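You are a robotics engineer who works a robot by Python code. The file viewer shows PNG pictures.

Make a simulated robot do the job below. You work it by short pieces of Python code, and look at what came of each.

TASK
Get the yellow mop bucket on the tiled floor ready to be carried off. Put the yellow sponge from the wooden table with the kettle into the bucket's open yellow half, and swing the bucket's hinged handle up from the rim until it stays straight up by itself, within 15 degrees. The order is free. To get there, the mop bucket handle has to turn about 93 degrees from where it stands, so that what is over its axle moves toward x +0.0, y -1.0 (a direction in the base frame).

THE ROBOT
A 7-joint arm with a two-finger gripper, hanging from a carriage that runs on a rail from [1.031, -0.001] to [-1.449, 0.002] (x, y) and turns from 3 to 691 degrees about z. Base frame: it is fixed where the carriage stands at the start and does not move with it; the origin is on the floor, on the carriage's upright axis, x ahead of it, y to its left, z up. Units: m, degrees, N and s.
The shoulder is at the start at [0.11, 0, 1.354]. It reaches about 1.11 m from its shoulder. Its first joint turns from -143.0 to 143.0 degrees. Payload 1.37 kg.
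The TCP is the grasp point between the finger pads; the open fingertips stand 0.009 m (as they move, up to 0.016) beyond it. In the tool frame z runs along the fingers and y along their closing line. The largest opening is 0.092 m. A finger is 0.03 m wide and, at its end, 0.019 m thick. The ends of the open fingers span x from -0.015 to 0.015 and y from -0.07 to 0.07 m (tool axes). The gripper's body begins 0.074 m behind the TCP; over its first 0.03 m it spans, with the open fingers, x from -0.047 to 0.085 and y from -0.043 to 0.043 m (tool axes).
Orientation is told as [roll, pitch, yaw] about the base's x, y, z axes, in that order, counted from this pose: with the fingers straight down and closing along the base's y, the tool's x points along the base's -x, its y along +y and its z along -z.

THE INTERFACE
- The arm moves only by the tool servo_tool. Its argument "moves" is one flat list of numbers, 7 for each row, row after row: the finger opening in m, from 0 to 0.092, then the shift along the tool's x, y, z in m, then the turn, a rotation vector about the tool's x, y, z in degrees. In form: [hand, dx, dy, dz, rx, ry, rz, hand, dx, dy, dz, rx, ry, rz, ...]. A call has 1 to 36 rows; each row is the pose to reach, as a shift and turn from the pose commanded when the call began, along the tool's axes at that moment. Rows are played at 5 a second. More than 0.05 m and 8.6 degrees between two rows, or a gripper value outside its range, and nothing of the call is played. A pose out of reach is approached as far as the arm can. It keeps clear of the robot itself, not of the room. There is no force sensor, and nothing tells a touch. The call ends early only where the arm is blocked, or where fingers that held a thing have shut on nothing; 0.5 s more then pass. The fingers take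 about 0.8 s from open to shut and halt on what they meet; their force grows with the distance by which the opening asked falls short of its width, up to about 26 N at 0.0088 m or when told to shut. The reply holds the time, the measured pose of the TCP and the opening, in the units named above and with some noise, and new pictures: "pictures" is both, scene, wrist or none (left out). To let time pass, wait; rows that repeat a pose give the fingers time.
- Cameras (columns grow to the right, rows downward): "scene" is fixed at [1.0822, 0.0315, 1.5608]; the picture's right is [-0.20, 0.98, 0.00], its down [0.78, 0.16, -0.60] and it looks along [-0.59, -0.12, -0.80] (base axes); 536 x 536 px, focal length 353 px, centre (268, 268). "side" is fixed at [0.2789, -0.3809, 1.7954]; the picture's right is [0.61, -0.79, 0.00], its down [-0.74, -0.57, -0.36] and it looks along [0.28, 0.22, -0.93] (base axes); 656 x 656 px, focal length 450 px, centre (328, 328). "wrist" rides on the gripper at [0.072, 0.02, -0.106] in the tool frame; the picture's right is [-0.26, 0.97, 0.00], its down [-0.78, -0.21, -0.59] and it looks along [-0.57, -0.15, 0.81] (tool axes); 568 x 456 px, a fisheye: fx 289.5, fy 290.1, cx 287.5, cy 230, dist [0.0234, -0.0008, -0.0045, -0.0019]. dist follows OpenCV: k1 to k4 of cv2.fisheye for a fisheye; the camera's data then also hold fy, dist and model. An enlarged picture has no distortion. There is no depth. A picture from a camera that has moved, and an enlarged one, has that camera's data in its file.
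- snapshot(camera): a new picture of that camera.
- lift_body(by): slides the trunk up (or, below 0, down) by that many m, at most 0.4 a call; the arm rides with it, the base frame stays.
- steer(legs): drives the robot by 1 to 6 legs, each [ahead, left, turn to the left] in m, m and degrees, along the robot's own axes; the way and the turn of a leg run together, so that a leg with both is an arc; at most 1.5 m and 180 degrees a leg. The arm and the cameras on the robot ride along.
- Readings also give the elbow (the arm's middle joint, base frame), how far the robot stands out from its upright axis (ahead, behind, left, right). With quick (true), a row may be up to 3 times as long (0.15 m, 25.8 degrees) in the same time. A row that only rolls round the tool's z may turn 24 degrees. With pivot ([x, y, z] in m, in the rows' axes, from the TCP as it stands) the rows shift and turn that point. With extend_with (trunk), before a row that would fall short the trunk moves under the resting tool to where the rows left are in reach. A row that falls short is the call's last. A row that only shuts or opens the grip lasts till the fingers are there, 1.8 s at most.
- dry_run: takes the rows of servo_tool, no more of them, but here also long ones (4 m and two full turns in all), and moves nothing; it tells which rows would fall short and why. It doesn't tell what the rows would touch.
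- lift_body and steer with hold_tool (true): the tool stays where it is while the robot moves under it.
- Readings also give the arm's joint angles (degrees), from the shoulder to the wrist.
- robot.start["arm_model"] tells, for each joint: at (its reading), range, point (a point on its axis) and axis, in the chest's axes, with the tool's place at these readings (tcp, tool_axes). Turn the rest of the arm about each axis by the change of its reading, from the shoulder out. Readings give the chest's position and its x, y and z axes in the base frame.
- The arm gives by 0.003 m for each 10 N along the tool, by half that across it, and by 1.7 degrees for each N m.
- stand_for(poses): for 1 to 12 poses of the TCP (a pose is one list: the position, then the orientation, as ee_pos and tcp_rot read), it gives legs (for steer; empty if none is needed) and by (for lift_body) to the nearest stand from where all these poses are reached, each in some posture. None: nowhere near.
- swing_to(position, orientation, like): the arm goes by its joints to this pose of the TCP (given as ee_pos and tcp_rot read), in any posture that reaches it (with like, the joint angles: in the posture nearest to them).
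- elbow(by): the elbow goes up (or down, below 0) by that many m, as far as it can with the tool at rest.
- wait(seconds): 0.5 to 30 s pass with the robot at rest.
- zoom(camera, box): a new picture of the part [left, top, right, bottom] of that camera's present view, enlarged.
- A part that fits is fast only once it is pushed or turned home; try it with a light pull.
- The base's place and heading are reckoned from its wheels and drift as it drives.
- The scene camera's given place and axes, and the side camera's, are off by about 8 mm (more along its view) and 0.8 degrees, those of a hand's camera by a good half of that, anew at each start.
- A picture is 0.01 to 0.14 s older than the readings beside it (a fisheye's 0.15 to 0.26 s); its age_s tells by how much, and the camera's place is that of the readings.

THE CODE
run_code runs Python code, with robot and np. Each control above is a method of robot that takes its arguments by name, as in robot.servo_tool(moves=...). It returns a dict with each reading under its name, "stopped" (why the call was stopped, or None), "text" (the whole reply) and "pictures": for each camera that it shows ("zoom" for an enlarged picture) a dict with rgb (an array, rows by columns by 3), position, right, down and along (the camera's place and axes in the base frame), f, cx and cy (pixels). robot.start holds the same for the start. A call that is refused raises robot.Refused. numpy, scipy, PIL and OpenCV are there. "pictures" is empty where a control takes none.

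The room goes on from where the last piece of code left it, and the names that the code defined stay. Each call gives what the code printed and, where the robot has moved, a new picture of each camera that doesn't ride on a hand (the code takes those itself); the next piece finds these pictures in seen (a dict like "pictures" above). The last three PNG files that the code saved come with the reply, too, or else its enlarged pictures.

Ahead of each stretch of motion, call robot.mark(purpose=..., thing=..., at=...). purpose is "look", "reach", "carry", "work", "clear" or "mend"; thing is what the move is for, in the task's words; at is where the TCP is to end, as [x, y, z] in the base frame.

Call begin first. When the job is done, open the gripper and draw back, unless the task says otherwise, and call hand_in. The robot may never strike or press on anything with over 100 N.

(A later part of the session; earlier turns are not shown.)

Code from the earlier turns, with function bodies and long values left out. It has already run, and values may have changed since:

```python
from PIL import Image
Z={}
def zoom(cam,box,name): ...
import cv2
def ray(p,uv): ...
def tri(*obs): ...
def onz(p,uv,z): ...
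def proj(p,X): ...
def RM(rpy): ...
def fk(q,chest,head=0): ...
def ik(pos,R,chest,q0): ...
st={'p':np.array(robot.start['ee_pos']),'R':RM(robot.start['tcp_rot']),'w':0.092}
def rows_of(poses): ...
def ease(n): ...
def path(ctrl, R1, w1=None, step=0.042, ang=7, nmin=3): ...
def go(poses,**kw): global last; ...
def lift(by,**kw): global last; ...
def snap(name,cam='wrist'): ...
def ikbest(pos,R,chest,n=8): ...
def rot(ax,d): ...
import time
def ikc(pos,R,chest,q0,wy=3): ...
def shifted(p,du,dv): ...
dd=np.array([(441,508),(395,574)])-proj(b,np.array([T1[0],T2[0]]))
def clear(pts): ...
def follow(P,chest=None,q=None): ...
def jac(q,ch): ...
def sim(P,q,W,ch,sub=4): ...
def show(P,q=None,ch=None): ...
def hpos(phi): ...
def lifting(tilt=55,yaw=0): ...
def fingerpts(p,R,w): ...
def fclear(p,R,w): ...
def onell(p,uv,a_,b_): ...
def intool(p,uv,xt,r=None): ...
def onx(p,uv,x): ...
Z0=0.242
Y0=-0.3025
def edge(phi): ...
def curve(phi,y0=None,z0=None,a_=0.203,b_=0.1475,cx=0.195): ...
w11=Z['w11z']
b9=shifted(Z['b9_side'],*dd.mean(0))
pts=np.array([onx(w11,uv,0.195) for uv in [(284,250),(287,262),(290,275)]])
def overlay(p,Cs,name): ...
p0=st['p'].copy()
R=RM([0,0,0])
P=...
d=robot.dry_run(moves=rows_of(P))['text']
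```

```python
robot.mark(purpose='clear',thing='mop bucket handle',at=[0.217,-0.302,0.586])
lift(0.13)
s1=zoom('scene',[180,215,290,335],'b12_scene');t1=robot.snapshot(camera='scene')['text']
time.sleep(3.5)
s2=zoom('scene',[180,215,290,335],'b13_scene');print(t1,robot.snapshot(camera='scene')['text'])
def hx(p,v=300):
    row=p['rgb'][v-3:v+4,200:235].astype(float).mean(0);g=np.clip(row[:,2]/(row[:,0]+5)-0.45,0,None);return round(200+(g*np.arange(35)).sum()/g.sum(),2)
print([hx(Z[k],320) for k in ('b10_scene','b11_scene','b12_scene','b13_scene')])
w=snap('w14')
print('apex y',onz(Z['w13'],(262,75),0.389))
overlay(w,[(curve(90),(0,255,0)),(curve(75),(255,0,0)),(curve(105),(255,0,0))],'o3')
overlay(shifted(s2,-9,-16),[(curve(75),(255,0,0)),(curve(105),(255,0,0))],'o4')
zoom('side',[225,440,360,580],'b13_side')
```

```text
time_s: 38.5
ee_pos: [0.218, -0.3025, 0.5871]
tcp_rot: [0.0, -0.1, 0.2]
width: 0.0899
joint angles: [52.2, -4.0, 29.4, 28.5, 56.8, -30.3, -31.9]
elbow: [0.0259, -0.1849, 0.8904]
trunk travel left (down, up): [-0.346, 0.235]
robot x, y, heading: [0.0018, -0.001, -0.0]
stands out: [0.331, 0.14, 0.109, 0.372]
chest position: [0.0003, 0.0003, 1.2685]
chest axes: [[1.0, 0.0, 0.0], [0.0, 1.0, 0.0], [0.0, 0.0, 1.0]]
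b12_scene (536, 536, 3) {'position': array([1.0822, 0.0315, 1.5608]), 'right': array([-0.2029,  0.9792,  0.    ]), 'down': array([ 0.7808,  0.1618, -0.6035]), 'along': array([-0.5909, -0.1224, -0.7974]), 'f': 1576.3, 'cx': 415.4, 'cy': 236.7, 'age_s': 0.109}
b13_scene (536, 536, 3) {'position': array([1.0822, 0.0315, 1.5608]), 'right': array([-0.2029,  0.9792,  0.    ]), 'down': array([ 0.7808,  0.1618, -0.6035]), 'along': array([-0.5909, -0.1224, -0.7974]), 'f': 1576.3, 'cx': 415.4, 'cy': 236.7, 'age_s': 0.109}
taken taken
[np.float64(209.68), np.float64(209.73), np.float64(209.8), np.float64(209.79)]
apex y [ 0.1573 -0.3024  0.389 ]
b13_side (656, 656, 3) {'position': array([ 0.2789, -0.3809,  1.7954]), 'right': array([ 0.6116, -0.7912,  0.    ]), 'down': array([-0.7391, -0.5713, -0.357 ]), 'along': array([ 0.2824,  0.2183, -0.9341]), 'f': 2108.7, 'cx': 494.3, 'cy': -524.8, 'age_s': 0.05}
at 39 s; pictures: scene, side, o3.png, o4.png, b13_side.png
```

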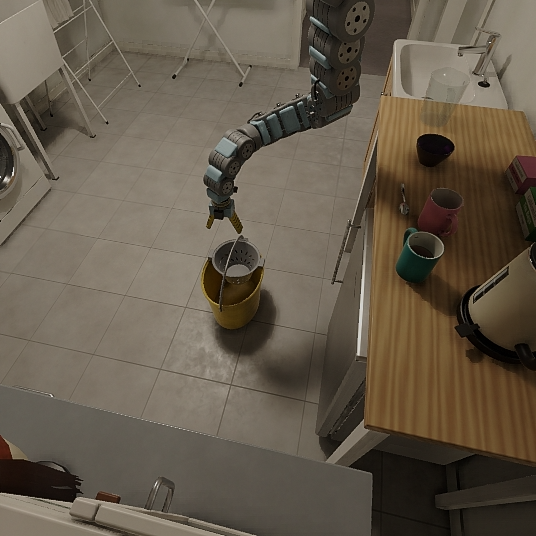

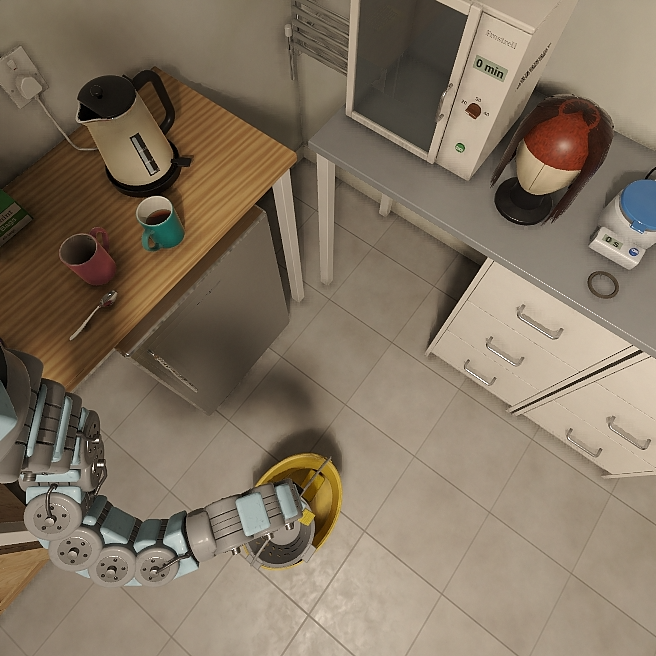

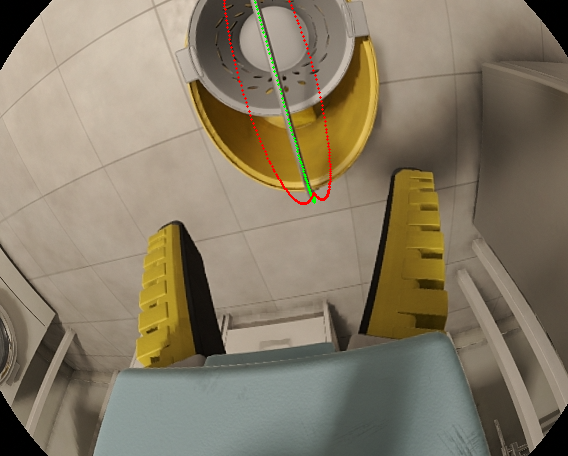

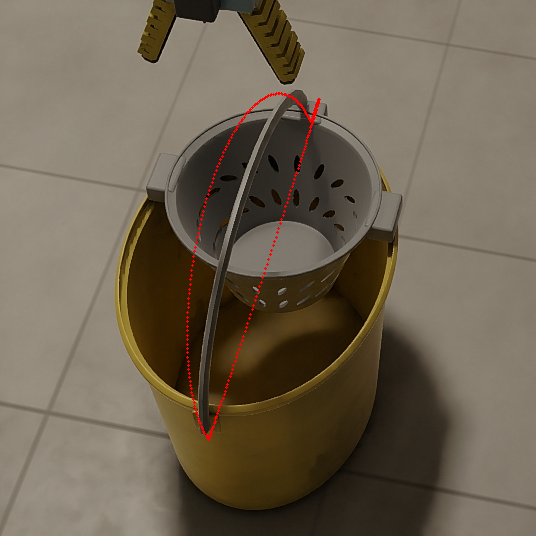

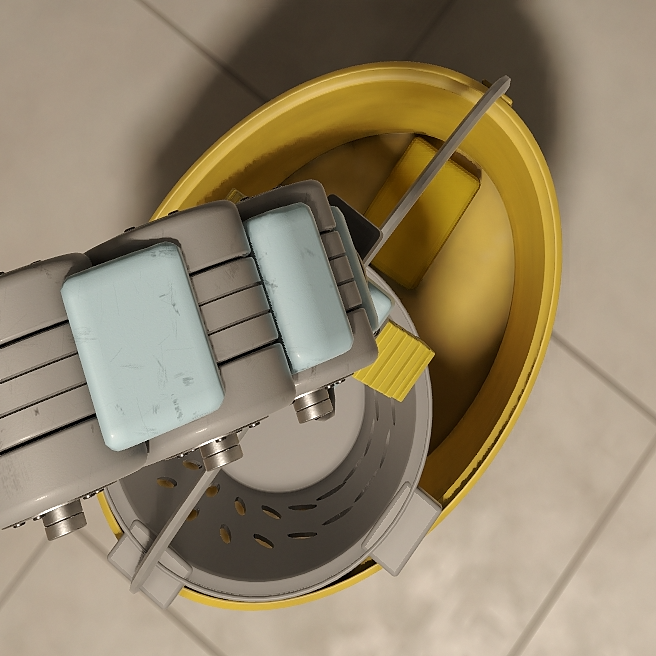

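Request:
hand_in()

```text
Handed in.
```

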